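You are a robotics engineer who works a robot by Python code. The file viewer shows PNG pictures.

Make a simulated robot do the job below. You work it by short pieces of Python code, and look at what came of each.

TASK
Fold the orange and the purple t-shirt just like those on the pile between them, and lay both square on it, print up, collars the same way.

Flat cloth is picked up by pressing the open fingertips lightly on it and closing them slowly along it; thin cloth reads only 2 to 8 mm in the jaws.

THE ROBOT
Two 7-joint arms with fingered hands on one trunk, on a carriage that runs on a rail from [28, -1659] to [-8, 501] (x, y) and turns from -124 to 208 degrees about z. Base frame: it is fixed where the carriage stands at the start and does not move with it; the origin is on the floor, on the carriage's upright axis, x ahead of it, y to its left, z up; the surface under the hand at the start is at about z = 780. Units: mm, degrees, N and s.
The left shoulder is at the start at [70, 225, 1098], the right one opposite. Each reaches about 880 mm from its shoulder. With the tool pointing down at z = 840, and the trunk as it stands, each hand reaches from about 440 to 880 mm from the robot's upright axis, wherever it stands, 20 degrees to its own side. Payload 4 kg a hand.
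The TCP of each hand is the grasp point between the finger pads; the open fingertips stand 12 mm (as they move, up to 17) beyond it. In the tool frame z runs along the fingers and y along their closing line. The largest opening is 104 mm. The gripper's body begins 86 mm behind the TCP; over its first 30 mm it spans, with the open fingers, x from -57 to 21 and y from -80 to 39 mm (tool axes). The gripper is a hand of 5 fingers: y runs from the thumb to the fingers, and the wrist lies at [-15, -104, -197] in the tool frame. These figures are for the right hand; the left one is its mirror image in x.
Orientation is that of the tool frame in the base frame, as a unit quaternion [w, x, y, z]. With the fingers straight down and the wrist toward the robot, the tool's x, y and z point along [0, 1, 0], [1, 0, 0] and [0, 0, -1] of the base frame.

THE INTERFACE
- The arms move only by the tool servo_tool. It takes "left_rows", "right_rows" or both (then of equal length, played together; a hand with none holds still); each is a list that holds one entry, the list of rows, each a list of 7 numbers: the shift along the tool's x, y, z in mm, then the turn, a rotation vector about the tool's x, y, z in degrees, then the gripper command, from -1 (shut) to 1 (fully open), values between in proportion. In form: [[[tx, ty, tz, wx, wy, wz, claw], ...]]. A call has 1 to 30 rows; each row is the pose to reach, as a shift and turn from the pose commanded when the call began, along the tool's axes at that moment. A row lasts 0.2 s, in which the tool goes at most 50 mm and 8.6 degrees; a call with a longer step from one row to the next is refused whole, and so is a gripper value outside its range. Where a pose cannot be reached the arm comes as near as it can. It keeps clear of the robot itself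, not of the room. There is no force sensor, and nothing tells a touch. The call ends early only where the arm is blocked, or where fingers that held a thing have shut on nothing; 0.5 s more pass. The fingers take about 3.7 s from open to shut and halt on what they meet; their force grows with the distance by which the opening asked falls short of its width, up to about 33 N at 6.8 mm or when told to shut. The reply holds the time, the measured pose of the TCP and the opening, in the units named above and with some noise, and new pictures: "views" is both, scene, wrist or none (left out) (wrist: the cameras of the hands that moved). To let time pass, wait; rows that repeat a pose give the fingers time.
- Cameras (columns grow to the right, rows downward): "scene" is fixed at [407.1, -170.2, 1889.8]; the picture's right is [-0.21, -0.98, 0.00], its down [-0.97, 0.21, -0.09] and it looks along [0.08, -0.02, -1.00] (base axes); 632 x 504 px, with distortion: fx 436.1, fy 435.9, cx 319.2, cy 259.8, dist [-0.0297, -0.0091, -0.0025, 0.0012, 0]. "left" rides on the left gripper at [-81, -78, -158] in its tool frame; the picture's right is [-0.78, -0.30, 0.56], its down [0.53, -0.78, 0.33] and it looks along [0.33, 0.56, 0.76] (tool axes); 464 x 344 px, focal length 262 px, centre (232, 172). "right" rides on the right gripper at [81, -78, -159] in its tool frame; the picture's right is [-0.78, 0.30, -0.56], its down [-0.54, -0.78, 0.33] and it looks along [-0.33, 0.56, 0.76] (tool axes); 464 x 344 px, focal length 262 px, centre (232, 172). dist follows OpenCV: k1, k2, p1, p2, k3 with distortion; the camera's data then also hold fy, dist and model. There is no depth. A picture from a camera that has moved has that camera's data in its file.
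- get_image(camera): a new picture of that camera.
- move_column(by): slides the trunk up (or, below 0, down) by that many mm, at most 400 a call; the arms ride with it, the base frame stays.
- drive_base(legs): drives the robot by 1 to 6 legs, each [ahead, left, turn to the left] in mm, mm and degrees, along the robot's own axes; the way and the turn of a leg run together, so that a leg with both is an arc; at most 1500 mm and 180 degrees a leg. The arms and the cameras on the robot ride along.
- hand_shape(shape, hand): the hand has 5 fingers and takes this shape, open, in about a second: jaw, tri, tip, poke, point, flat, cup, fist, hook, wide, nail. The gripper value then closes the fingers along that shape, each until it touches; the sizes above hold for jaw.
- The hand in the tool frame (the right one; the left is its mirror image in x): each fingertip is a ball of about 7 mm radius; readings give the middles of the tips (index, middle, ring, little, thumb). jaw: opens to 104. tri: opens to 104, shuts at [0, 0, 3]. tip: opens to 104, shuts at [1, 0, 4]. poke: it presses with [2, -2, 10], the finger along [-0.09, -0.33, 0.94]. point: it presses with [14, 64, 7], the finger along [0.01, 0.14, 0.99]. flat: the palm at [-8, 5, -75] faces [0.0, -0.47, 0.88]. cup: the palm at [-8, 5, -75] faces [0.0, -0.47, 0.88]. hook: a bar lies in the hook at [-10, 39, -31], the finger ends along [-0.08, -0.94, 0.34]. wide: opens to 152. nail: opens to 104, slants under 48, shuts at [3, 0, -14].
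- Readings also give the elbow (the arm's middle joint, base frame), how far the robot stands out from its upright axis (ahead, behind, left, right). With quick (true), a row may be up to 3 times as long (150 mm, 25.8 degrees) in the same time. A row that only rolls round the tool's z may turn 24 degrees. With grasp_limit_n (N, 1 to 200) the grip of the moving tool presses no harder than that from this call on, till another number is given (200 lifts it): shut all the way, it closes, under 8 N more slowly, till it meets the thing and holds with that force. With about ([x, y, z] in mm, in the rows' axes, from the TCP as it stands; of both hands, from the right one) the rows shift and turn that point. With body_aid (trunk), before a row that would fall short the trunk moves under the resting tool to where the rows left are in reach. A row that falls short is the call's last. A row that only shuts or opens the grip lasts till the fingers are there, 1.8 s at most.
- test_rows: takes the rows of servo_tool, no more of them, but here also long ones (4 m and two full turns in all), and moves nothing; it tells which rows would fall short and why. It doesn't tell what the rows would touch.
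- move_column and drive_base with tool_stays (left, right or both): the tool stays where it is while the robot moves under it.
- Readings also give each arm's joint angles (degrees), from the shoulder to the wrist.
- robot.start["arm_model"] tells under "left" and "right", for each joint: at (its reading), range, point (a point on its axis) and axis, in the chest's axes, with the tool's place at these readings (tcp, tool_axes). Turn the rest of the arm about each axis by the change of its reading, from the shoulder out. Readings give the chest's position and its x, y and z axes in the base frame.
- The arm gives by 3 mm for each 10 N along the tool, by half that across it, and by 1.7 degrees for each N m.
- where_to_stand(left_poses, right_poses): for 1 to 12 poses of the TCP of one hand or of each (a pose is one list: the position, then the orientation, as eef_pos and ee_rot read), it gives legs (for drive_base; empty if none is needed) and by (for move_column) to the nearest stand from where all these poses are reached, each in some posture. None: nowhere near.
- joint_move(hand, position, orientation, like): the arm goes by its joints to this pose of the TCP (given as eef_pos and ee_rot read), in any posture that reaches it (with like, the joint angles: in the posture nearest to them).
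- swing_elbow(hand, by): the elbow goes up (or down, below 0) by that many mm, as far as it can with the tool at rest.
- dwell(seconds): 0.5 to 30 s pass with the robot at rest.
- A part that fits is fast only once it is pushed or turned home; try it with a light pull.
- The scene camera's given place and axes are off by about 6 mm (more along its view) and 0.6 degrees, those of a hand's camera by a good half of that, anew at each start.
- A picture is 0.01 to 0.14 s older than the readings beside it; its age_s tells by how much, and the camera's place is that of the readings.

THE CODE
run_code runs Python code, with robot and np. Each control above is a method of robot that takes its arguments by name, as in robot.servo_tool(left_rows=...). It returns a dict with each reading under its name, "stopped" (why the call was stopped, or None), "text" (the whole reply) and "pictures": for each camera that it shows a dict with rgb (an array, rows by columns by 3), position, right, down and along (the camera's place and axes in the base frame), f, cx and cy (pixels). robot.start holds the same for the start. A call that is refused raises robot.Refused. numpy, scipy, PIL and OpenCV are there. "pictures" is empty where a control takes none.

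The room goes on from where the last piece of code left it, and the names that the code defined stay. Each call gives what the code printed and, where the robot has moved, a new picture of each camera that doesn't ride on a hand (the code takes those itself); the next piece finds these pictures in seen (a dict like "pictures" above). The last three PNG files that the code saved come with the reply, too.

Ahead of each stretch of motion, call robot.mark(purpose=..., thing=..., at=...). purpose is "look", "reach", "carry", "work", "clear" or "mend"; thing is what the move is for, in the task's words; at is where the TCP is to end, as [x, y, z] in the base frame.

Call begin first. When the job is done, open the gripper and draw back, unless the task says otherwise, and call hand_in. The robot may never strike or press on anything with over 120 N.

Request:
begin()

```text
The code runs in /workdir/runs/start0.
time_s: 0.0
left_eef_pos: [543.9, 308.0, 1007.4]
left_ee_rot: [0.0, 0.707, 0.707, 0.0]
left_width: 103.6
left_shape: jaw
left_fingertips: [[-6.3, 58.5, 2.7], [10.9, 59.1, 4.2], [27.9, 60.4, -0.6], [42.6, 56.3, -19.0], [0.1, -59.7, 2.7]]
left_joint angles: [57.2, 52.2, -25.7, 113.2, 56.9, -102.5, 34.7]
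left_elbow: [261.0, 488.0, 996.0]
right_eef_pos: [585.5, -168.2, 1024.4]
right_ee_rot: [0.0, 0.707, 0.707, 0.0]
right_width: 103.6
right_shape: jaw
right_fingertips: [[6.1, 58.6, 3.6], [-10.9, 58.6, 3.2], [-27.5, 59.8, -0.3], [-43.3, 57.5, -19.3], [-0.6, -58.9, 2.6]]
right_joint angles: [79.7, 38.5, -54.2, 105.5, -123.8, 100.4, -127.7]
right_elbow: [344.0, -424.0, 1060.0]
trunk travel left (down, up): [-593.0, 347.0]
robot x, y, heading: [0.6, -5.3, -0.2]
stands out: [660.0, 230.0, 720.0, 1880.0]
chest position: [0.0, -0.0, 1097.9]
chest axes: [[1.0, 0.0, 0.0], [0.0, 1.0, 0.0], [0.0, 0.0, 1.0]]
at 0 s; pictures: scene
```

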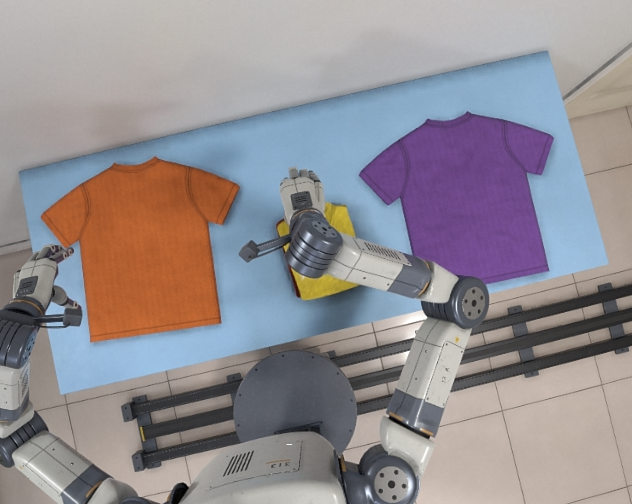

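```python
from PIL import Image
import cv2, json
print(robot.start.keys())
print(robot.start['text'] if 'text' in robot.start else '')
print(robot.start['arm_model'])
P={}
for c in ['scene','left','right']:
    r=robot.get_image(camera=c)
    p=r['pictures'][c]; P[c]=p
    print(c,{k:v for k,v in p.items() if k!='rgb'})
    im=Image.fromarray(p['rgb']); im.resize((im.width*2,im.height*2),Image.LANCZOS).save(f'{c}.png')
print(r['text'])
```

```text
dict_keys(['stopped', 'text', 'time_s', 'left_eef_pos', 'left_ee_rot', 'left_width', 'left_shape', 'left_fingertips', 'left_joint angles', 'left_elbow', 'right_eef_pos', 'right_ee_rot', 'right_width', 'right_shape', 'right_fingertips', 'right_joint angles', 'right_elbow', 'trunk travel left (down, up)', 'robot x, y, heading', 'stands out', 'chest position', 'chest axes', 'pictures', 'arm_model'])
time_s: 0.0
left_eef_pos: [543.9, 308.0, 1007.4]
left_ee_rot: [0.0, 0.707, 0.707, 0.0]
left_width: 103.6
left_shape: jaw
left_fingertips: [[-6.3, 58.5, 2.7], [10.9, 59.1, 4.2], [27.9, 60.4, -0.6], [42.6, 56.3, -19.0], [0.1, -59.7, 2.7]]
left_joint angles: [57.2, 52.2, -25.7, 113.2, 56.9, -102.5, 34.7]
left_elbow: [261.0, 488.0, 996.0]
right_eef_pos: [585.5, -168.2, 1024.4]
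right_ee_rot: [0.0, 0.707, 0.707, 0.0]
right_width: 103.6
right_shape: jaw
right_fingertips: [[6.1, 58.6, 3.6], [-10.9, 58.6, 3.2], [-27.5, 59.8, -0.3], [-43.3, 57.5, -19.3], [-0.6, -58.9, 2.6]]
right_joint angles: [79.7, 38.5, -54.2, 105.5, -123.8, 100.4, -127.7]
right_elbow: [344.0, -424.0, 1060.0]
trunk travel left (down, up): [-593.0, 347.0]
robot x, y, heading: [0.6, -5.3, -0.2]
stands out: [660.0, 230.0, 720.0, 1880.0]
chest position: [0.0, -0.0, 1097.9]
chest axes: [[1.0, 0.0, 0.0], [0.0, 1.0, 0.0], [0.0, 0.0, 1.0]]
{'left': {'at': [57.18, 52.22, -25.72, 113.23, 56.92, -102.55, 34.73], 'range': [[-66.0, 170.0], [-23.0, 147.0], [-147.0, 147.0], [2.0, 144.0], [-164.0, 164.0], [-115.0, 115.0], [-172.0, 172.0]], 'point': [[70.0, 155.0, 0.0], [70.0, 225.0, 0.0], [122.5, 305.6, -33.9], [260.6, 488.4, -101.5], [328.4, 443.9, -35.9], [439.5, 322.9, 106.8], [472.6, 322.9, 62.9]], 'axis': [[0.0, -1.0, 0.0], [0.542, 0.0, 0.8404], [-0.5148, -0.7904, 0.3321], [0.3632, -0.5519, -0.7506], [-0.5105, 0.5561, -0.6559], [-0.4548, -0.8219, -0.3429], [-0.6014, -0.0005, 0.7989]], 'slides': [False, False, False, False, False, False, False], 'tcp': [543.9, 308.0, -90.5], 'tool_axes': [[-0.0004, 1.0, 0.0003], [1.0, 0.0004, -0.0005], [-0.0005, 0.0003, -1.0]]}, 'right': {'at': [79.74, 38.46, -54.21, 105.55, -123.75, 100.37, -127.71], 'range': [[-66.0, 170.0], [-23.0, 147.0], [-147.0, 147.0], [2.0, 144.0], [-164.0, 164.0], [-115.0, 115.0], [-172.0, 172.0]], 'point': [[70.0, -155.0, 0.0], [70.0, -225.0, 0.0], [148.6, -288.4, -14.2], [344.0, -423.8, -37.7], [400.2, -352.6, 13.9], [481.1, -183.2, 123.9], [514.2, -183.1, 79.9]], 'axis': [[0.0, -1.0, 0.0], [-0.1781, 0.0, -0.984], [0.7706, -0.6219, -0.1395], [-0.2134, -0.4579, 0.863], [0.3721, 0.7787, 0.5052], [-0.6325, 0.611, -0.476], [0.6013, 0.0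, -0.799]], 'slides': [False, False, False, False, False, False, False], 'tcp': [585.4, -168.2, -73.5], 'tool_axes': [[-0.0006, 1.0, -0.0004], [1.0, 0.0006, -0.0007], [-0.0007, -0.0004, -1.0]]}}
scene {'position': array([ 407.1, -170.2, 1889.8]), 'right': array([-0.2117, -0.9773,  0.    ]), 'down': array([-0.9737,  0.211 , -0.0863]), 'along': array([ 0.0843, -0.0183, -0.9963]), 'f': 436.1, 'cx': 319.2, 'cy': 259.8, 'fy': 435.9, 'dist': array([-0.0297, -0.0091, -0.0025,  0.0012,  0.    ]), 'model': 'radial', 'age_s': 0.127}
left {'position': array([ 465.7,  227.8, 1165. ]), 'right': array([-0.2952, -0.7765, -0.5567]), 'down': array([-0.7779,  0.5336, -0.3318]), 'along': array([ 0.5546,  0.3352, -0.7616]), 'f': 262.4, 'cx': 232.0, 'cy': 172.0, 'age_s': 0.137}
right {'position': array([ 506.9,  -86.5, 1183. ]), 'right': array([ 0.298 , -0.7753,  0.5569]), 'down': array([-0.7761, -0.5364, -0.3314]), 'along': array([ 0.5557, -0.3335, -0.7617]), 'f': 262.4, 'cx': 232.0, 'cy': 172.0, 'age_s': 0.116}
taken
at 0 s; pictures: scene.png, left.png, right.png
```

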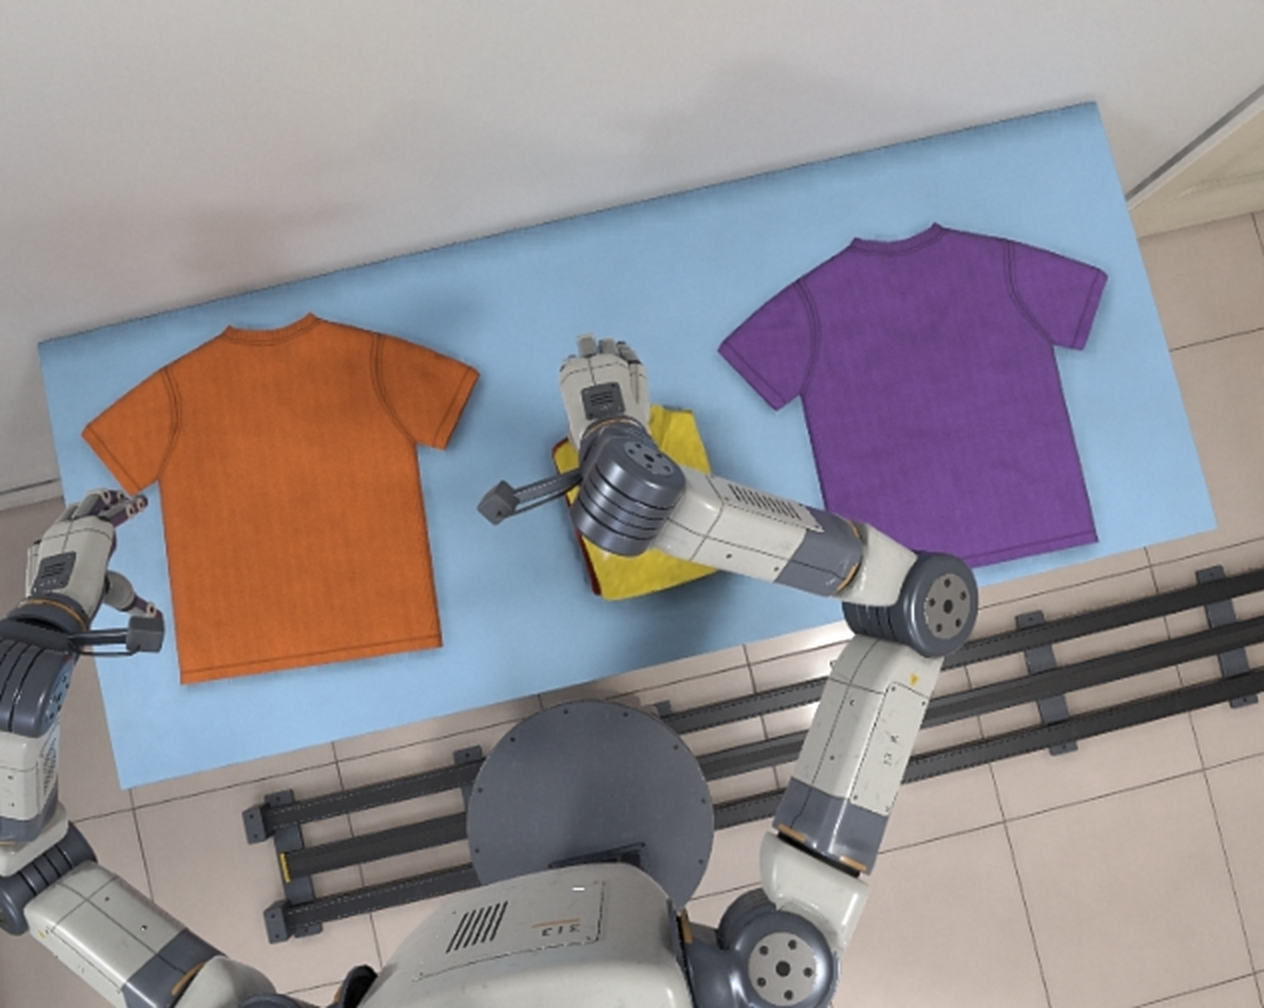

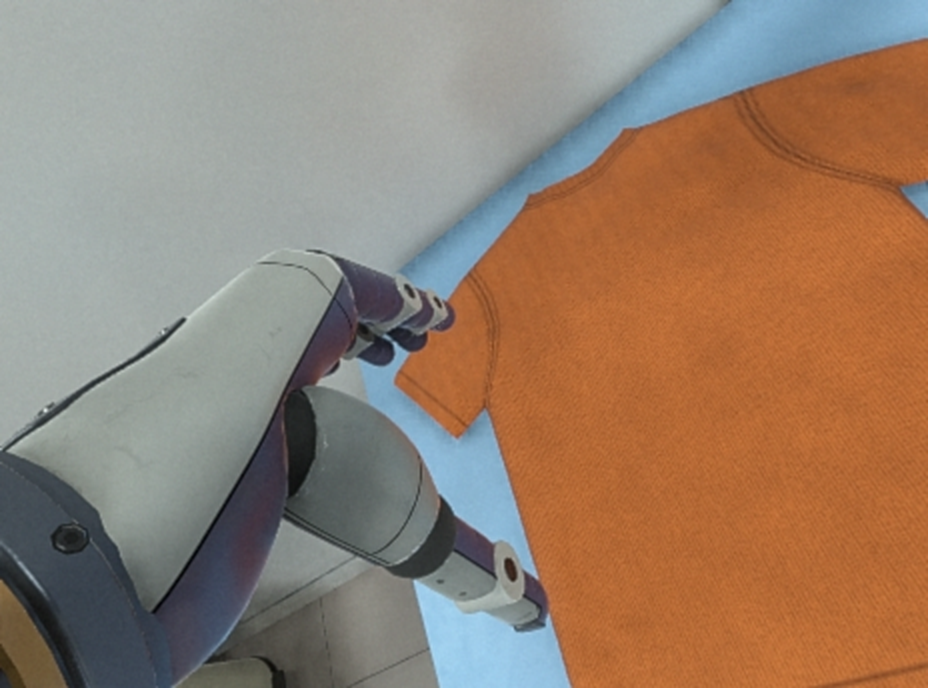

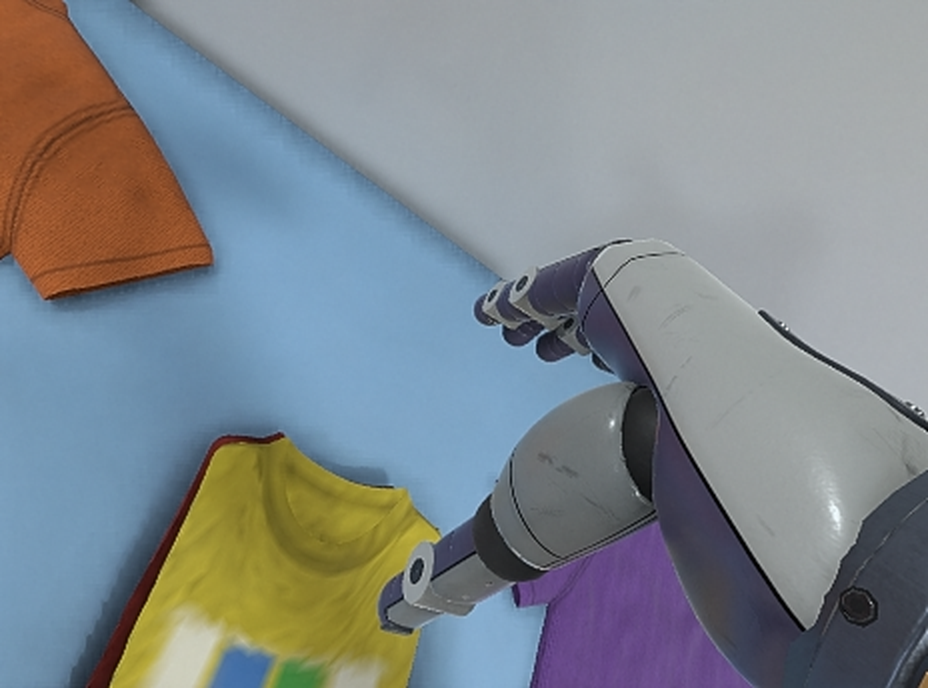

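```python
from scipy.spatial.transform import Rotation as Rot
def proj(p,X):
    X=np.asarray(X,float); d=X-p['position']
    z=d@p['along']; x=d@p['right']/z; y=d@p['down']/z
    if 'dist' in p:
        k1,k2,p1,p2,k3=p['dist']; r2=x*x+y*y; f=1+k1*r2+k2*r2**2+k3*r2**3
        x,y=x*f+2*p1*x*y+p2*(r2+2*x*x), y*f+p1*(r2+2*y*y)+2*p2*x*y
    return np.stack([p['f']*x+p['cx'],p.get('fy',p['f'])*y+p['cy']],-1), z
def ray(p,u,v):
    K=np.array([[p['f'],0,p['cx']],[0,p.get('fy',p['f']),p['cy']],[0,0,1]])
    x,y=cv2.undistortPoints(np.array([[[u,v]]],float),K,np.array(p.get('dist',[0,0,0,0,0]),float))[0,0]
    return p['along']+x*p['right']+y*p['down']
def unproj(p,u,v,z=780):
    d=ray(p,u,v); return p['position']+d*(z-p['position'][2])/d[2]
def ortho(p,x0,x1,y0,y1,z=780,s=1.0,grid=50,name=None,pts=()):
    # image: up = +x, right = -y
    H=int((x1-x0)*s);W=int((y1-y0)*s)
    xs=x1-(np.arange(H)+.5)/s; ys=y1-(np.arange(W)+.5)/s
    X,Y=np.meshgrid(xs,ys,indexing='ij')
    uv,d=proj(p,np.stack([X,Y,np.full_like(X,z)],-1))
    uv[d<=0]=-10
    im=cv2.remap(p['rgb'],uv[...,0].astype('f'),uv[...,1].astype('f'),cv2.INTER_CUBIC)
    raw=im.copy()
    if grid:
        ov=im.copy()
        for x in range(int(np.ceil(x0/grid))*grid,int(x1),grid):
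            r=int((x1-x)*s); cv2.line(ov,(0,r),(W,r),(255,255,255),1)
        for y in range(int(np.ceil(y0/grid))*grid,int(y1),grid):
            c=int((y1-y)*s); cv2.line(ov,(c,0),(c,H),(255,255,255),1)
        im=cv2.addWeighted(ov,.3,im,.7,0)
        for x in range(int(np.ceil(x0/grid))*grid,int(x1),grid):
            cv2.putText(im,str(x),(2,int((x1-x)*s)+4),0,.4,(0,0,0),1,cv2.LINE_AA)
        for y in range(int(np.ceil(y0/grid))*grid,int(y1),grid):
            cv2.putText(im,str(y),(int((y1-y)*s)-14,12),0,.4,(0,0,0),1,cv2.LINE_AA)
    for q in pts:
        cv2.circle(im,(int((y1-q[1])*s),int((x1-q[0])*s)),3,(0,255,0),-1)
    if name: Image.fromarray(im).save(name)
    return raw
ortho(P['scene'],200,950,-1000,550,s=1.0,name='o.png');
ortho(P['right'],350,950,-500,100,s=1.5,name='o2.png');
ortho(P['left'],300,950,-100,550,s=1.5,name='o3.png');
```

```text
at 0 s; pictures: o.png, o2.png, o3.png
```

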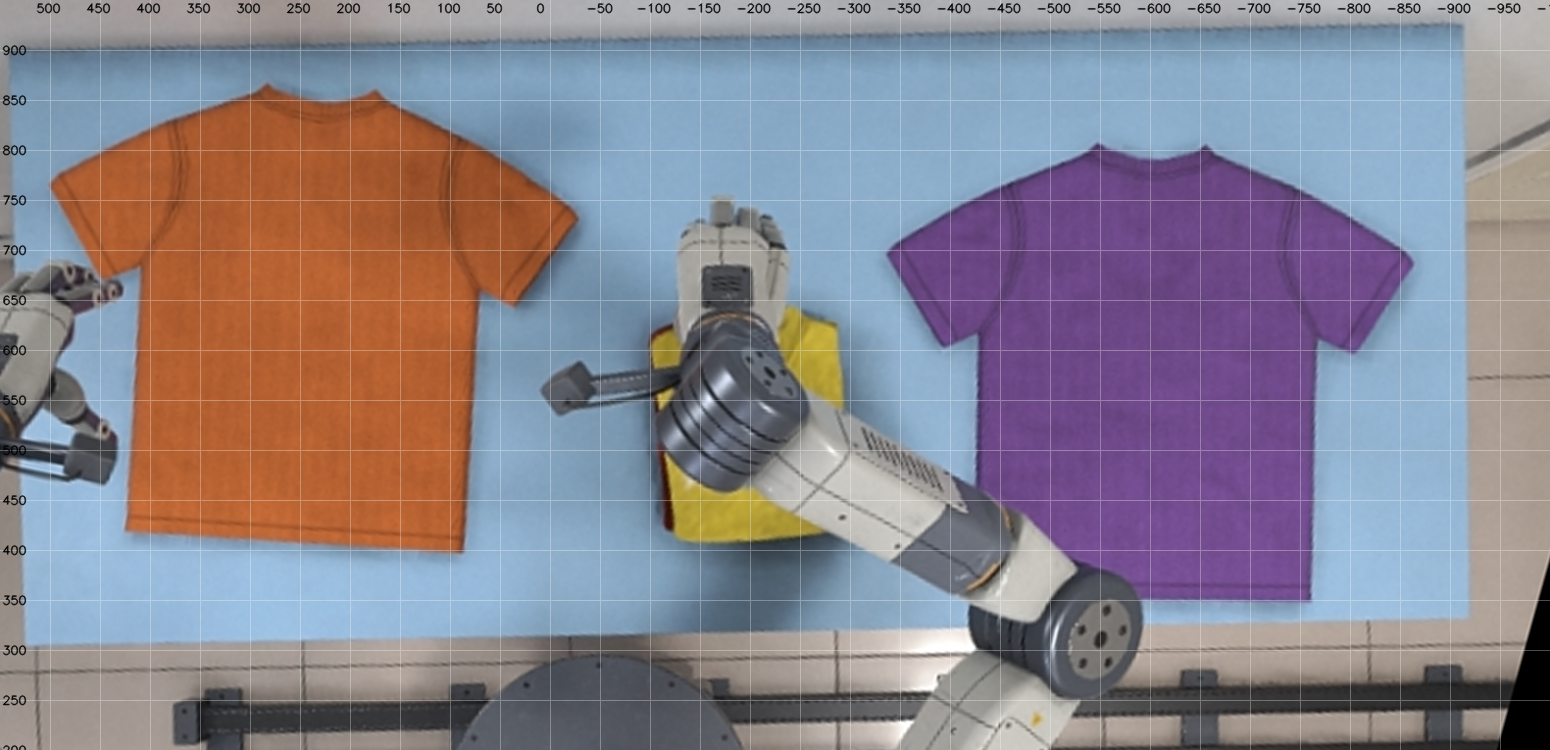

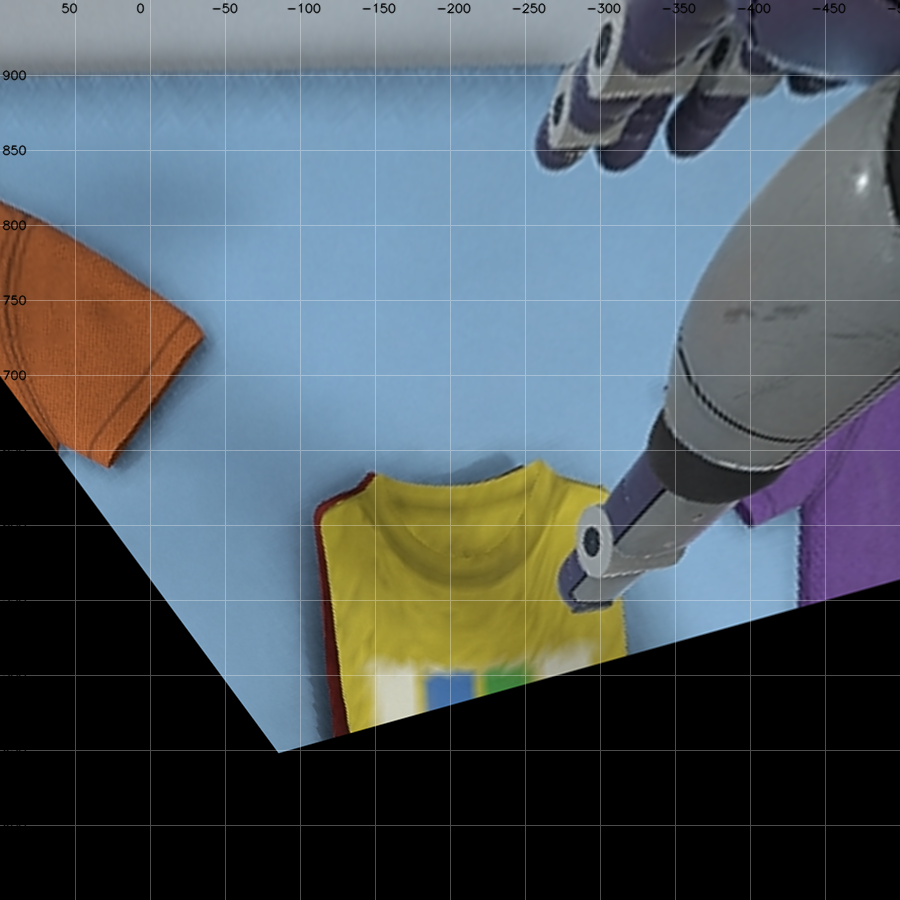

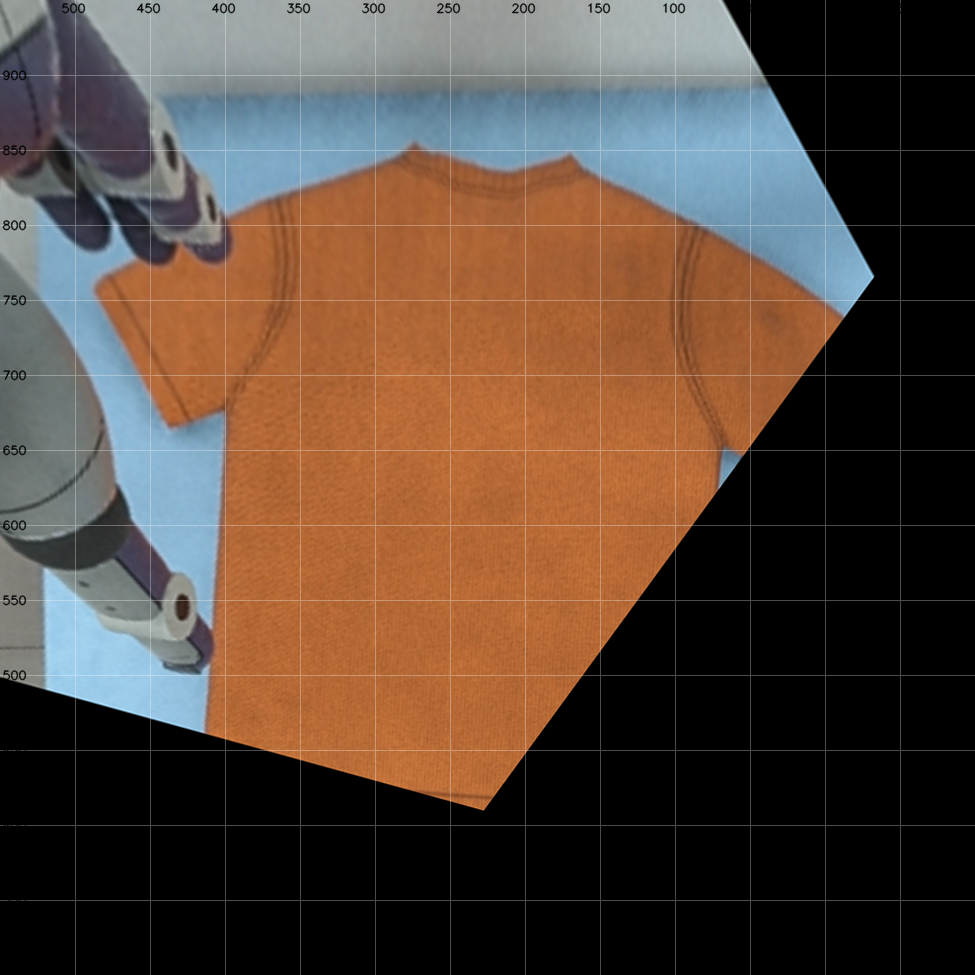

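```python
from scipy.optimize import least_squares
AM=robot.start['arm_model']
def rodr(a,t):
    K=np.array([[0,-a[2],a[1]],[a[2],0,-a[0]],[-a[1],a[0],0]]); return np.eye(3)+np.sin(t)*K+(1-np.cos(t))*K@K
def fk(h,q):
    m=AM[h]; R=np.eye(3); t=np.zeros(3); pts=[];axs=[]
    for i in range(7):
        a=np.array(m['axis'][i]); a=a/np.linalg.norm(a); p=np.array(m['point'][i])
        pts.append(R@p+t); axs.append(R@a)
        Ri=rodr(a,np.radians(q[i]-m['at'][i])); t=R@(p-Ri@p)+t; R=R@Ri
    return R@np.array(m['tcp'])+t, R@np.array(m['tool_axes']).T, np.array(pts), np.array(axs)
def Rz(d): return Rot.from_euler('z',d,degrees=True).as_matrix()
def Rx(d): return Rot.from_euler('x',d,degrees=True).as_matrix()
def Ry(d): return Rot.from_euler('y',d,degrees=True).as_matrix()
R0=np.array([[0,1,0],[1,0,0],[0,0,-1.]])
def ori(yaw,pitch=0,roll=0):
    # pitch: about tool x ; roll: about tool y
    return Rz(yaw)@R0@Rx(pitch)@Ry(roll)
def quat(R):
    q=Rot.from_matrix(R).as_quat(); return [float(q[3]),float(q[0]),float(q[1]),float(q[2])]
def mat(q): return Rot.from_quat([q[1],q[2],q[3],q[0]]).as_matrix()
def ik(h,p,R,stand,q0,it=60):
    # stand: x,y,heading,chest z
    Rb=Rz(stand[2]); pc=Rb.T@(np.array(p,float)-[stand[0],stand[1],stand[3]]); Rc=Rb.T@R
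    rg=np.array(AM[h]['range']); lo=rg[:,0]+3; hi=rg[:,1]-3; q=np.clip(np.array(q0,float),lo,hi); mid=(lo+hi)/2; half=(hi-lo)/2
    for k in range(it):
        t,Rt,pts,axs=fk(h,q)
        e=np.r_[(pc-t)/200,Rot.from_matrix(Rc@Rt.T).as_rotvec()]
        J=np.vstack([np.cross(axs,t-pts).T/200,axs.T])
        s=(q-mid)/half
        W=np.diag(np.clip(1.02-np.abs(s)**4,.02,1))
        Jp=W@J.T@np.linalg.inv(J@W@J.T+1e-3*np.eye(6))
        dq=Jp@e+(np.eye(7)-Jp@J)@(-0.05*s**5)*(k<it-10)
        n=np.abs(dq).max()
        if n>.25: dq*=.25/n
        q=np.clip(q+np.degrees(dq),lo,hi)
    t,Rt,pts,axs=fk(h,q)
    err=np.linalg.norm(pc-t)+3*np.degrees(np.linalg.norm(Rot.from_matrix(Rc@Rt.T).as_rotvec()))
    marg=np.minimum(q-rg[:,0],rg[:,1]-q)
    return q,err,marg.min(),(Rb@pts.T).T+[stand[0],stand[1],stand[3]]
def chain(h,poses,stand,q0=None,verbose=False,it=40):
    q=np.array(AM[h]['at']) if q0 is None else q0; out=[]
    for p,R in poses:
        q,e,m,pts=ik(h,p,R,stand,q,it); out.append((e,m))
        if verbose: print(h,np.round(p),'q',np.round(q),'err %.1f marg %.0f'%(e,m),'elbow',np.round(pts[3]))
    out=np.array(out); return out[:,0].max(),out[:,1].min()
import time
t0=time.time()
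L1=[([750,470,790],ori(-80)),([745,330,920],ori(-80)),([735,175,800],ori(-80))]
R1=[([435,405,790],ori(80)),([432,345,850],ori(80)),([430,283,800],ori(80))]
L2=[([800,315,790],ori(-70)),([785,130,900],ori(-70)),([770,-50,800],ori(-70))]
R2=[([440,345,790],ori(80)),([425,160,900],ori(80)),([410,-20,800],ori(80))]
for hd in [0,-20,-35,-50]:
  for y in [150,300,450]:
    for z in [1098,1200]:
        st=(0,y,hd,z)
        print(st,[tuple(np.round(chain(h,L,st,it=30)).astype(int).tolist()) for h,L in [('left',L1),('right',R1),('left',L2),('right',R2)]])
print(time.time()-t0)
```

```text
(0, 150, 0, 1098) [(115, 3), (0, 6), (93, 3), (132, 3)]
(0, 150, 0, 1200) [(115, 3), (0, 5), (118, 4), (174, 3)]
(0, 300, 0, 1098) [(110, 3), (10, 3), (241, 3), (239, 3)]
(0, 300, 0, 1200) [(124, 3), (0, 8), (261, 3), (491, 3)]
(0, 450, 0, 1098) [(192, 3), (143, 3), (438, 3), (520, 3)]
(0, 450, 0, 1200) [(141, 3), (168, 3), (445, 3), (521, 3)]
(0, 150, -20, 1098) [(0, 15), (162, 3), (14, 4), (162, 3)]
(0, 150, -20, 1200) [(86, 3), (183, 3), (120, 3), (101, 3)]
(0, 300, -20, 1098) [(0, 28), (108, 3), (115, 3), (253, 3)]
(0, 300, -20, 1200) [(0, 19), (88, 3), (122, 3), (213, 3)]
(0, 450, -20, 1098) [(32, 6), (163, 3), (198, 3), (343, 3)]
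(0, 450, -20, 1200) [(55, 7), (83, 3), (226, 3), (278, 3)]
(0, 150, -35, 1098) [(0, 25), (365, 3), (0, 33), (255, 3)]
(0, 150, -35, 1200) [(1, 5), (401, 3), (0, 31), (316, 3)]
(0, 300, -35, 1098) [(0, 28), (173, 3), (29, 4), (260, 3)]
(0, 300, -35, 1200) [(0, 36), (152, 3), (53, 7), (176, 3)]
(0, 450, -35, 1098) [(0, 31), (210, 3), (129, 3), (370, 3)]
(0, 450, -35, 1200) [(0, 9), (70, 3), (163, 6), (201, 3)]
(0, 150, -50, 1098) [(0, 19), (500, 3), (0, 34), (427, 3)]
(0, 150, -50, 1200) [(0, 7), (478, 3), (0, 43), (467, 3)]
(0, 300, -50, 1098) [(0, 28), (299, 3), (0, 36), (295, 3)]
(0, 300, -50, 1200) [(0, 37), (355, 3), (0, 7), (332, 3)]
(0, 450, -50, 1098) [(0, 34), (251, 3), (66, 8), (421, 3)]
(0, 450, -50, 1200) [(0, 42), (226, 3), (91, 11), (456, 3)]
2.1659433841705322
at 0 s; pictures: none, as the robot has not moved
```

```python
def reach_marg(h,p,R,stand,branch=None):
    # analytic-ish: scan elbow swivel through multi-start
    best=(1e9,-1,None)
    seeds=[[57,52,-25,113,57,-102,35],[60,40,-40,80,60,-70,30],[40,70,-60,70,30,-60,0],[70,20,0,60,90,-70,60]]
    if h=='right':
        seeds=[[80,38,-54,105,-124,100,-128],[60,40,-40,80,-120,70,-128],[40,70,-60,70,-150,60,-150],[70,20,0,60,-90,70,-100]]
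        if branch=='b': seeds=[[57,52,-25,113,57,-102,35],[60,40,-40,80,60,-70,30],[40,70,-60,70,30,-60,0],[70,20,0,60,90,-70,60]]
    for s in seeds:
        q,e,m,pts=ik(h,p,R,stand,s,it=35)
        if e<1: return e,m,q
        if e<best[0]: best=(e,m,q)
    return best
for z in [1098,1250]:
  for yaw in [-90,-45,0,45,90]:
    print('chest z',z,'left hand yaw',yaw,' cols y=-200..700')
    for x in [850,750,650,550,450,350]:
        print(x,' '.join('%3d'%r[1] if r[0]<1 else '  .' for r in [reach_marg('left',[x,y,790],ori(yaw),(0,0,0,z)) for y in range(-200,701,100)]))
```

```text
chest z 1098 left hand yaw -90  cols y=-200..700
850   .   .   .   .   .   .   .   .   .   .
750   .   .   .   .   .   .   .   .   .   .
650   .  15  29  31  26  21   .   .   .   .
550  14  28  35  32  29  25  20  13   .   .
450  21  34  35  33  32  29  24  18  11   .
350  23  28  18  14  15  23  26  21  17   4
chest z 1098 left hand yaw -45  cols y=-200..700
850   .   .   .   .   .   .   .   .   .   .
750   .   .  22  33  40  29   .   .   .   .
650   9  23  35  43  42  41  38  34   .   .
550  17  31  39  38  39  43  41  36  29   .
450  20  33  23  18  19  25  36  39  32  23
350  19  19   7   .   .   9  22  29  26  23
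chest z 1098 left hand yaw 0  cols y=-200..700
850   .   .   .   .   .   .   .   .   .   .
750   .   .  21  33  42  49  47  22   .   .
650   .  18  32  33  36  40  45  49  43   .
550   9  21  21  24  29  31  39  51  52  41
450  10  14  13  14  10  12  21  34  48  47
350   5  15   9   .   .   .   7  22  36  37
chest z 1098 left hand yaw 45  cols y=-200..700
850   .   .   .   .   .   .   .   .   .   .
750   .   .   .  21  28  32  39  32   .   .
650   .   3  12  12  14  19  27  35  45  22
550   .  12  15  14  12  14  22  32  42  50
450   .  11  15  14  12  11  17  27  41  48
350   .   6   4   6   .   .   .  12  28  39
chest z 1098 left hand yaw 90  cols y=-200..700
850   .   .   .   .   .   .   .   .   .   .
750   .   .   .   .   .   .   .   .   .   .
650   .   .   .  12  13  12  10  15  28   .
550   .   .  12  12  13  13  12  11  17  29
450   .   .   3   .   .  10  10  11  18  28
350   .   .   .   .   .   .   7  17  15  22
chest z 1250 left hand yaw -90  cols y=-200..700
850   .   .   .   .   .   .   .   .   .   .
750   .   .   .   .   .   .   .   .   .   .
650   .   .   5  25  20   .   .   .   .   .
550   7  24  36  43  38  33  27   .   .   .
450  19  32  45  45  42  38  32  24   .   .
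350  23  37  34  30  32  39  36  28  20   .
chest z 1250 left hand yaw -45  cols y=-200..700
850   .   .   .   .   .   .   .   .   .   .
750   .   .   .   .   .   .   .   .   .   .
650   .  18  31  41  48  54  37   .   .   .
550  14  28  40  50  54  58  54  47   .   .
450  19  33  39  34  34  40  51  51  41   .
350  22  35  24  19  20  26  34  39  39  20
chest z 1250 left hand yaw 0  cols y=-200..700
850   .   .   .   .   .   .   .   .   .   .
750   .   .   .  25  35  34  10   .   .   .
650   .  13  27  38  47  54  59  47   .   .
550   5  21  34  43  44  46  54  67  53   .
450   9  25  30  30  27  29  37  49  54  45
350  11  18  23  17  14  16  24  30  37  49
chest z 1250 left hand yaw 45  cols y=-200..700
850   .   .   .   .   .   .   .   .   .   .
750   .   .   .   .  18  25  10   .   .   .
650   .   .  13  27  31  37  45  54  32   .
550   .   7  14  16  21  29  39  49  59  41
450   .  10   9   7  14  25  33  42  55  63
350   .   8   7   7  11  16  20  29  36  44
chest z 1250 left hand yaw 90  cols y=-200..700
850   .   .   .   .   .   .   .   .   .   .
750   .   .   .   .   .   .   .   .   .   .
650   .   .   .   .  17  19  26  29   .   .
550   .   .  11  11  11   8  13  22  34  26
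450   .   .   3   3   7   9   9  18  30  42
350   .   .   .   .   .   5   9  21  32  41
at 0 s; pictures: none, as the robot has not moved
```

```python
def worst(h,poses,st):
    r=[reach_marg(h,p,R,st) for p,R in poses]
    return '%4d'%(min(x[1] for x in r) if max(x[0] for x in r)<1 else -max(x[0] for x in r))
def mk(pts,yaw): return [(p,ori(yaw)) for p in pts]
pL1=[[745,470,790],[740,330,910],[730,175,800]]; pR1=[[435,405,790],[430,283,810]]
pL2=[[790,315,790],[775,130,900],[760,-50,800]]; pR2=[[440,345,790],[425,160,900],[410,-20,800]]
print('stand  L1(-80) R1(+80) R1(-80) L2(-75) R2(+80) R2(-80)')
for hd in [-15,-25,-35,-45]:
  for y in [100,200,300,400]:
    for z in [1130,1200]:
        st=(0,y,hd,z)
        print(st,worst('left',mk(pL1,-80),st),worst('right',mk(pR1,80),st),worst('right',mk(pR1,-80),st),worst('left',mk(pL2,-75),st),worst('right',mk(pR2,80),st),worst('right',mk(pR2,-80),st))
```

```text
stand  L1(-80) R1(+80) R1(-80) L2(-75) R2(+80) R2(-80)
(0, 100, -15, 1130)  -24 -195 -511  -18  -87 -414
(0, 100, -15, 1200)  -41 -215 -533  -72 -108 -438
(0, 200, -15, 1130)   19  -57 -340  -59 -169 -235
(0, 200, -15, 1200)  -12  -50 -362  -77 -144 -254
(0, 300, -15, 1130)   23  -54 -157 -113 -255  -47
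(0, 300, -15, 1200)   -8  -18 -169 -133 -253  -50
(0, 400, -15, 1130)  -29  -59    4 -180 -296   11
(0, 400, -15, 1200)  -46  -55    4 -199 -316   11
(0, 100, -25, 1130)   -9 -314 -578   24 -216 -491
(0, 100, -25, 1200)  -25 -314 -582   -8 -230 -500
(0, 200, -25, 1130)   26 -146 -424  -20 -115 -331
(0, 200, -25, 1200)   23 -170 -434  -37 -119 -343
(0, 300, -25, 1130)   29 -123 -260  -72 -253 -160
(0, 300, -25, 1200)   35  -74 -269  -90 -186 -166
(0, 400, -25, 1130)   22 -106  -85 -137 -308    3
(0, 400, -25, 1200)   -9  -41  -85 -156 -237    3
(0, 100, -35, 1130)    5 -404 -623   32 -328 -549
(0, 100, -35, 1200)  -16 -400 -626   23 -336 -549
(0, 200, -35, 1130)   29 -265 -490   30 -190 -408
(0, 200, -35, 1200)   33 -267 -487   -1 -201 -407
(0, 300, -35, 1130)   30 -158 -345  -32 -268 -257
(0, 300, -35, 1200)   36 -147 -342  -50 -155 -259
(0, 400, -35, 1130)   32 -167 -189  -95 -342  -95
(0, 400, -35, 1200)   37 -110 -189 -114 -227  -94
(0, 100, -45, 1130)    5 -497 -631   33 -411 -560
(0, 100, -45, 1200)  -16 -518 -668   32 -409 -596
(0, 200, -45, 1130)   27 -363 -518   35 -302 -461
(0, 200, -45, 1200)   31 -367 -538   40 -303 -468
(0, 300, -45, 1130)   34 -240 -408   15 -293 -336
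(0, 300, -45, 1200)   39 -246 -409  -14 -229 -339
(0, 400, -45, 1130)   34 -232 -276  -55 -380 -197
(0, 400, -45, 1200)   40 -207 -278  -73 -254 -207
at 0 s; pictures: none, as the robot has not moved
```

```python
def worst(h,poses,st):
    r=[reach_marg(h,p,R,st,'b') for p,R in poses]
    return '%4d'%(min(x[1] for x in r) if max(x[0] for x in r)<1 else -max(x[0] for x in r))
print(reach_marg('right',[585,-168,1024],ori(0),(0,0,0,1098),'b'))
print(reach_marg('right',[430,100,790],ori(80),(0,0,0,1150),'b'))
print(reach_marg('left',[430,-100,790],ori(-80),(0,0,0,1150),'b'))
print('stand  L1(-80) R1(+70) L2(-70) R2(+70)')
for hd in [-5,-15,-25,-35]:
  for y in [100,200,300,400]:
    for z in [1080,1150]:
        st=(0,y,hd,z)
        print(st,worst('left',mk(pL1,-75),st),worst('right',mk(pR1,70),st),worst('left',mk(pL2,-70),st),worst('right',mk(pR2,70),st))
```

```text
(np.float64(3.1785499238013605e-13), np.float64(20.231980730532968), array([ 86.62847129,  41.67730343, -63.77244954, 105.7187017 ,
        61.25775184, -94.76801927,  55.88258211]))
(np.float64(2.2175603826142086e-13), np.float64(36.30481661972145), array([ 40.91961334,  13.30481662, -61.13422351, 101.42619658,
        51.43472429, -71.6184044 , -12.30899754]))
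(np.float64(2.496793197010892e-13), np.float64(36.31465695216866), array([ 40.89312658,  13.31465695, -61.13163827, 101.39687335,
        51.426897  , -71.6032253 , -12.3391121 ]))
stand  L1(-80) R1(+70) L2(-70) R2(+70)
(0, 100, -5, 1080)  -32  -19  -41   10
(0, 100, -5, 1150)  -44  -29  -53   10
(0, 200, -5, 1080)   -6   16  -84   23
(0, 200, -5, 1150)  -18   17  -98   24
(0, 300, -5, 1080)  -14   27 -151   21
(0, 300, -5, 1150)  -26   30 -166   22
(0, 400, -5, 1080)  -61   24 -264   25
(0, 400, -5, 1150)  -73   28 -288   25
(0, 100, -15, 1080)   -9 -175   -3  -37
(0, 100, -15, 1150)  -21 -184  -15  -42
(0, 200, -15, 1080)   25    7  -44   15
(0, 200, -15, 1150)   24    7  -57   15
(0, 300, -15, 1080)   29   20  -98   28
(0, 300, -15, 1150)   26   21 -113   28
(0, 400, -15, 1080)  -14   32 -166   27
(0, 400, -15, 1150)  -26   34 -181   31
(0, 100, -25, 1080)   21 -293   30 -182
(0, 100, -25, 1150)   -5 -300   28 -186
(0, 200, -25, 1080)   25  -89   -6    5
(0, 200, -25, 1150)   30  -92  -18    5
(0, 300, -25, 1080)   28   11  -57   18
(0, 300, -25, 1150)   33   11  -71   18
(0, 400, -25, 1080)   31   23 -123   25
(0, 400, -25, 1150)   26   24 -137   29
(0, 100, -35, 1080)   23 -392   30 -293
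(0, 100, -35, 1150)   14 -395   36 -297
(0, 200, -35, 1080)   27 -218   32 -106
(0, 200, -35, 1150)   33 -219   32 -107
(0, 300, -35, 1080)   28  -21 -113    8
(0, 300, -35, 1150)   34  -20  -31    9
(0, 400, -35, 1080)   30   13  -80   20
(0, 400, -35, 1150)   35   14  -94   20
at 0 s; pictures: none, as the robot has not moved
```

```python
last=robot.start
SHOTS=[dict(P)]
def stand_now(r=None):
    r=r or last; c=r['chest position']; ax=np.array(r['chest axes'])
    return (c[0],c[1],np.degrees(np.arctan2(ax[0][1],ax[0][0])),c[2])
def railx(y): return 28-36*(y+1659)/2160
def leg_to(y,hd):
    s=stand_now(); d=np.array([railx(y)-s[0],y-s[1],0]); th=hd-s[2]
    v=Rz(-s[2]-th/2)@d/np.sinc(th/360)
    return [float(v[0]),float(v[1]),float(th)]
def snap(cams=('scene','left','right'),n=1):
    global last
    out={}
    for c in cams:
        ims=[]
        for i in range(n):
            r=robot.get_image(camera=c); p=dict(r['pictures'][c]); ims.append(p['rgb'].astype(float))
        p['rgb']=np.clip(np.mean(ims,0)+.5,0,255).astype(np.uint8); out[c]=p
    SHOTS.append(out); return out
def save(p,name,k=2):
    im=Image.fromarray(p['rgb']); im.resize((int(im.width*k),int(im.height*k)),Image.LANCZOS).save(name)
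lg=leg_to(290,-18); print(lg)
robot.mark(purpose='reach',thing='orange t-shirt',at=[607,415,1007])
last=robot.drive_base(legs=[lg]); print(last['text'])
S=snap(n=3)
ortho(S['scene'],200,950,-1000,550,s=1.0,name='o.png'); save(S['left'],'left.png'); save(S['right'],'right.png')
```

```text
[-49.9994920736357, 286.9066725856912, -18.0]
time_s: 2.2
left_eef_pos: [606.7, 419.1, 1007.5]
left_ee_rot: [-0.001, 0.807, 0.59, 0.0]
left_width: 103.6
left_shape: jaw
left_fingertips: [[-6.3, 58.5, 2.7], [10.9, 59.1, 4.2], [27.9, 60.4, -0.6], [42.6, 56.3, -19.0], [0.1, -59.7, 2.7]]
left_joint angles: [57.2, 52.2, -25.7, 113.2, 56.9, -102.5, 34.7]
left_elbow: [392.0, 678.0, 996.0]
right_eef_pos: [501.6, -47.3, 1023.9]
right_ee_rot: [-0.001, 0.808, 0.59, -0.001]
right_width: 103.6
right_shape: jaw
right_fingertips: [[6.1, 58.6, 3.6], [-10.9, 58.6, 3.2], [-27.5, 59.8, -0.3], [-43.3, 57.5, -19.3], [-0.6, -58.9, 2.6]]
right_joint angles: [79.7, 38.5, -54.2, 105.5, -123.8, 100.4, -127.7]
right_elbow: [194.0, -216.0, 1060.0]
trunk travel left (down, up): [-593.0, 347.0]
robot x, y, heading: [-7.8, 295.2, -17.8]
stands out: [810.0, 260.0, 570.0, 2100.0]
chest position: [-5.1, 290.9, 1097.9]
chest axes: [[0.9527, -0.304, -0.0004], [0.304, 0.9527, 0.0014], [-0.0001, -0.0015, 1.0]]
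at 2 s; pictures: scene, o.png, left.png, right.png
```

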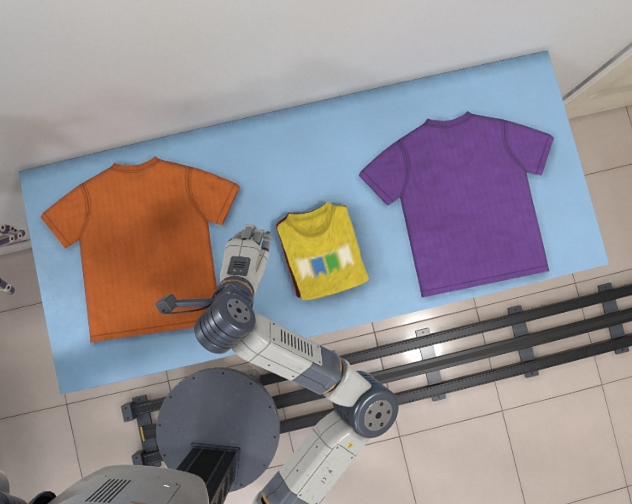

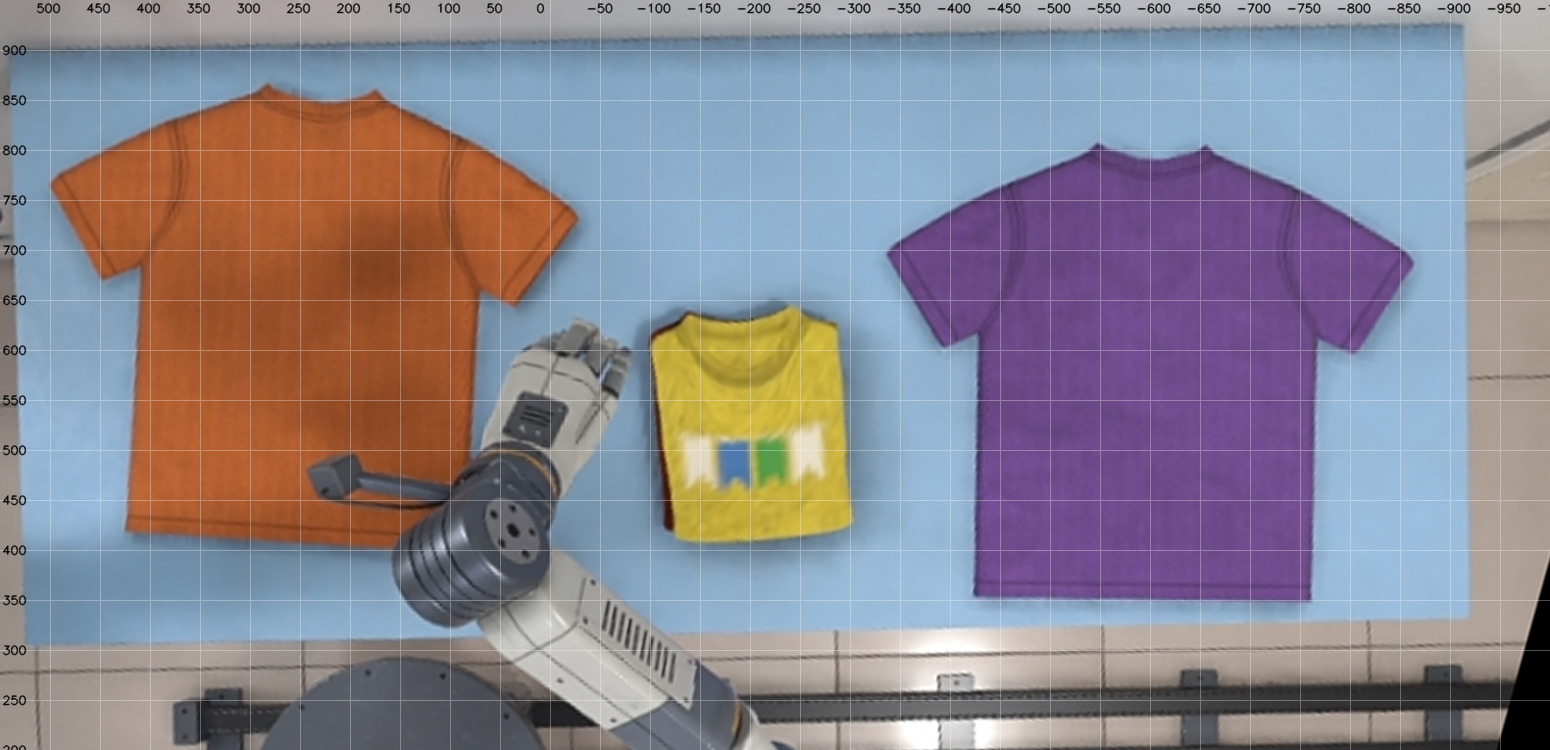

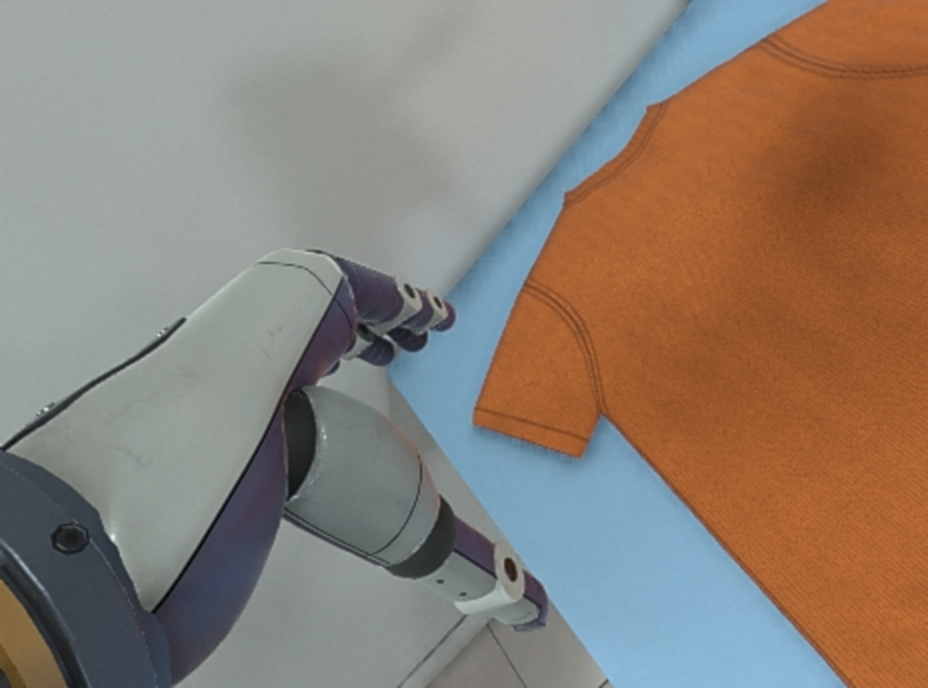

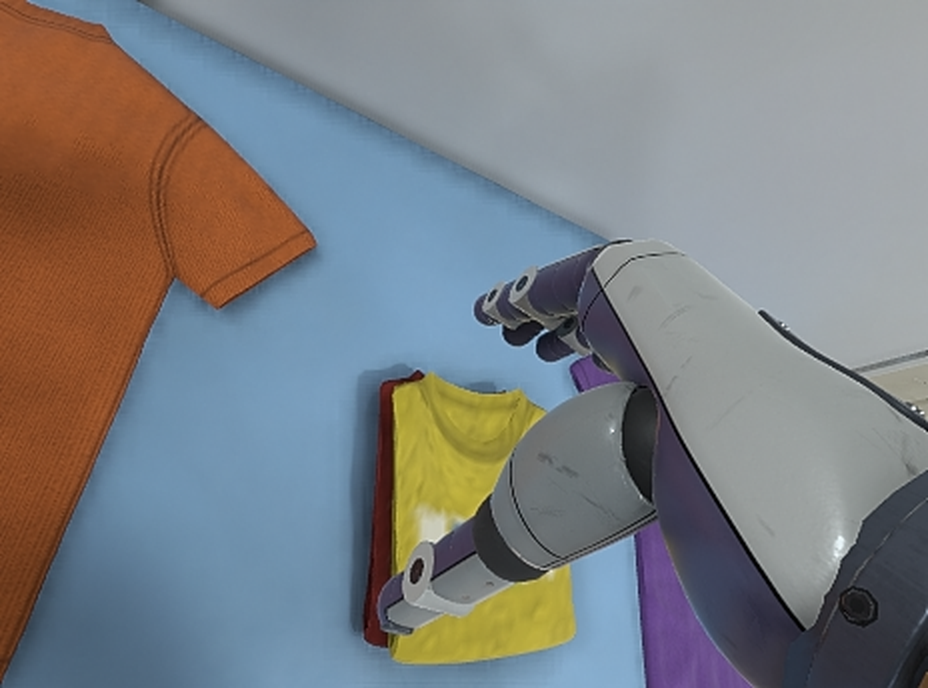

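```python
from scipy import ndimage as ndi
from scipy.spatial import cKDTree
def masks(rgb,k=3):
    im=cv2.resize(rgb,None,fx=k,fy=k,interpolation=cv2.INTER_CUBIC)
    hsv=cv2.cvtColor(im,cv2.COLOR_RGB2HSV).astype(int); H,Sa,V=hsv[...,0],hsv[...,1],hsv[...,2]
    return im,dict(orange=(H>5)&(H<19)&(Sa>130)&(V>60),purple=(H>128)&(H<155)&(Sa>80)&(V>50),blue=(H>95)&(H<112)&(Sa>55)&(V>95),yellow=(H>21)&(H<35)&(Sa>130))
def contour(p,col,k=3):
    im,m=masks(p['rgb'],k); f=im.astype(float)
    a=ndi.binary_opening(m[col],iterations=3); b=ndi.binary_opening(m['blue'],iterations=3)
    a=ndi.binary_erosion(a,iterations=3); b=ndi.binary_erosion(b,iterations=3)
    da=ndi.distance_transform_edt(~a); db=ndi.distance_transform_edt(~b)
    band=(da<16)&(db<16)
    g=f[...,2] if col=='orange' else f[...,1]
    def loc(mm): 
        w=ndi.gaussian_filter(mm.astype(float),7); return ndi.gaussian_filter(g*mm,7)/np.maximum(w,1e-9)
    ga,gb=loc(a),loc(b); t=(g-ga)/np.where(abs(gb-ga)<1,1,gb-ga)
    ins=(t<.5)
    e=band&ins&~ndi.binary_erosion(ins|~band)
    e&=(da<12)&(db<12)
    r,c=np.nonzero(e); return np.c_[(c+.5)/k-.5,(r+.5)/k-.5]
def unprojN(p,uv,z):
    K=np.array([[p['f'],0,p['cx']],[0,p.get('fy',p['f']),p['cy']],[0,0,1]])
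    xy=cv2.undistortPoints(np.asarray(uv,float).reshape(-1,1,2),K,np.array(p.get('dist',[0,0,0,0,0]),float))[:,0]
    d=p['along']+xy[:,:1]*p['right']+xy[:,1:]*p['down']
    return p['position']+d*((z-p['position'][2])/d[:,2:])
def corr(p,c):
    M=np.c_[p['right'],p['down'],p['along']]; q=dict(p)
    q['position']=p['position']+M@c[:3]; M2=M@Rot.from_rotvec(np.radians(c[3:6])).as_matrix()
    q['right'],q['down'],q['along']=M2.T; return q
obs=[]
for s in SHOTS[:2]:
    for c in ['left','right']:
        for col in ['orange','purple']:
            uv=contour(s[c],col)
            if len(uv)>50: obs.append((c,s[c],uv[::4])); print(c,col,len(uv))
SC=SHOTS[1]['scene']
ref=np.vstack([contour(SC,'orange'),contour(SC,'purple'),contour(SHOTS[0]['scene'],'orange')])
def calib(obs,x0=None):
    x=np.r_[np.zeros(18),780.] if x0 is None else x0.copy()
    for it in range(8):
        Rf=unprojN(corr(SC,x[:6]),ref,x[18])[:,:2]; T=cKDTree(Rf); cs=[]
        for c,p,uv in obs:
            Q=unprojN(corr(p,x[6:12] if c=='left' else x[12:18]),uv,x[18])[:,:2]
            d,i=T.query(Q,k=14); N=[]
            for ii in i:
                A=Rf[ii]-Rf[ii].mean(0); N.append(np.linalg.eigh(A.T@A)[1][:,0])
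            ok=d[:,0]<(20 if it<3 else 5); cs.append((i[ok],np.array(N)[ok],ok))
        def res(x):
            Rf=unprojN(corr(SC,x[:6]),ref,x[18])[:,:2]; o=[]
            for (c,p,uv),(i,N,ok) in zip(obs,cs):
                Q=unprojN(corr(p,x[6:12] if c=='left' else x[12:18]),uv[ok],x[18])[:,:2]
                o.append(((Q-Rf[i].mean(1))*N).sum(1)/4)
            return np.r_[np.concatenate(o),x[:6]/[4,4,8,.4,.4,.4],x[6:12]/[2,2,3,.22,.22,.22],x[12:18]/[2,2,3,.22,.22,.22],(x[18]-780)/15]
        r=least_squares(res,x); x=r.x
    print('rms',np.sqrt(np.mean(r.fun[:-19]**2))*4,'sd z',np.sqrt(np.linalg.inv(r.jac.T@r.jac)[18,18])); return x
X=calib(obs); print(np.round(X,2))
def cam(S,c): return corr(S[c],X[{'scene':slice(0,6),'left':slice(6,12),'right':slice(12,18)}[c]])
import matplotlib; matplotlib.use('Agg'); import matplotlib.pyplot as plt
plt.figure(figsize=(14,7)); Q=unprojN(corr(SC,X[:6]),ref,X[18]); plt.plot(-Q[:,1],Q[:,0],'k.',ms=1)
for c,p,uv in obs:
    Q=unprojN(corr(p,X[6:12] if c=='left' else X[12:18]),uv,X[18]); plt.plot(-Q[:,1],Q[:,0],'.',ms=2)
plt.axis('equal'); plt.grid(); plt.tight_layout(); plt.savefig('c.png'); plt.close()
```

```text
left orange 1443
right orange 720
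right purple 218
left orange 1410
right orange 1200
right purple 489
rms 0.7787188703430095 sd z 2.367054507055058
[-2.2000e-01 -1.9900e+00  1.2070e+01 -4.4000e-01  3.1000e-01  5.0000e-02
  2.8400e+00 -8.5000e-01 -8.6300e+00  3.0000e-02 -2.0000e-02 -2.6000e-01
 -3.5500e+00 -4.0000e-01 -2.5500e+00 -4.4000e-01  9.0000e-02 -1.0000e-02
  7.8365e+02]
Traceback (most recent call last):
  File "code8", line 59, in <module>
    import matplotlib; matplotlib.use('Agg'); import matplotlib.pyplot as plt
    ^^^^^^^^^^^^^^^^^
ModuleNotFoundError: No module named 'matplotlib'
at 2 s; pictures: none, as the robot has not moved
```

```python
def tips(r,h):
    return np.array(r[h+'_eef_pos'])+np.array(r[h+'_fingertips'])@mat(r[h+'_ee_rot']).T
def tipview(S,r,h,k=4,box=None):
    im=cv2.resize(S[h]['rgb'],None,fx=k,fy=k,interpolation=cv2.INTER_CUBIC)
    uv,z=proj(cam(S,h),tips(r,h))
    for (u,v),d in zip(uv,z): cv2.circle(im,(int((u+.5)*k),int((v+.5)*k)),int(7*262/d*k),(0,255,0),1,cv2.LINE_AA)
    if box: im=im[box[1]*k:box[3]*k,box[0]*k:box[2]*k]
    return im
Image.fromarray(np.hstack([tipview(S,last,'left',5,(160,120,300,330)),tipview(S,last,'right',5,(164,120,304,330))])).save('t.png')
ortho(cam(S,'scene'),380,700,-360,-60,z=805,s=3,name='o.png');
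Image.fromarray(S['right']['rgb'][175:344,160:310]).resize((900,1014),Image.LANCZOS).save('p.png')
```

```text
at 2 s; pictures: t.png, o.png, p.png
```

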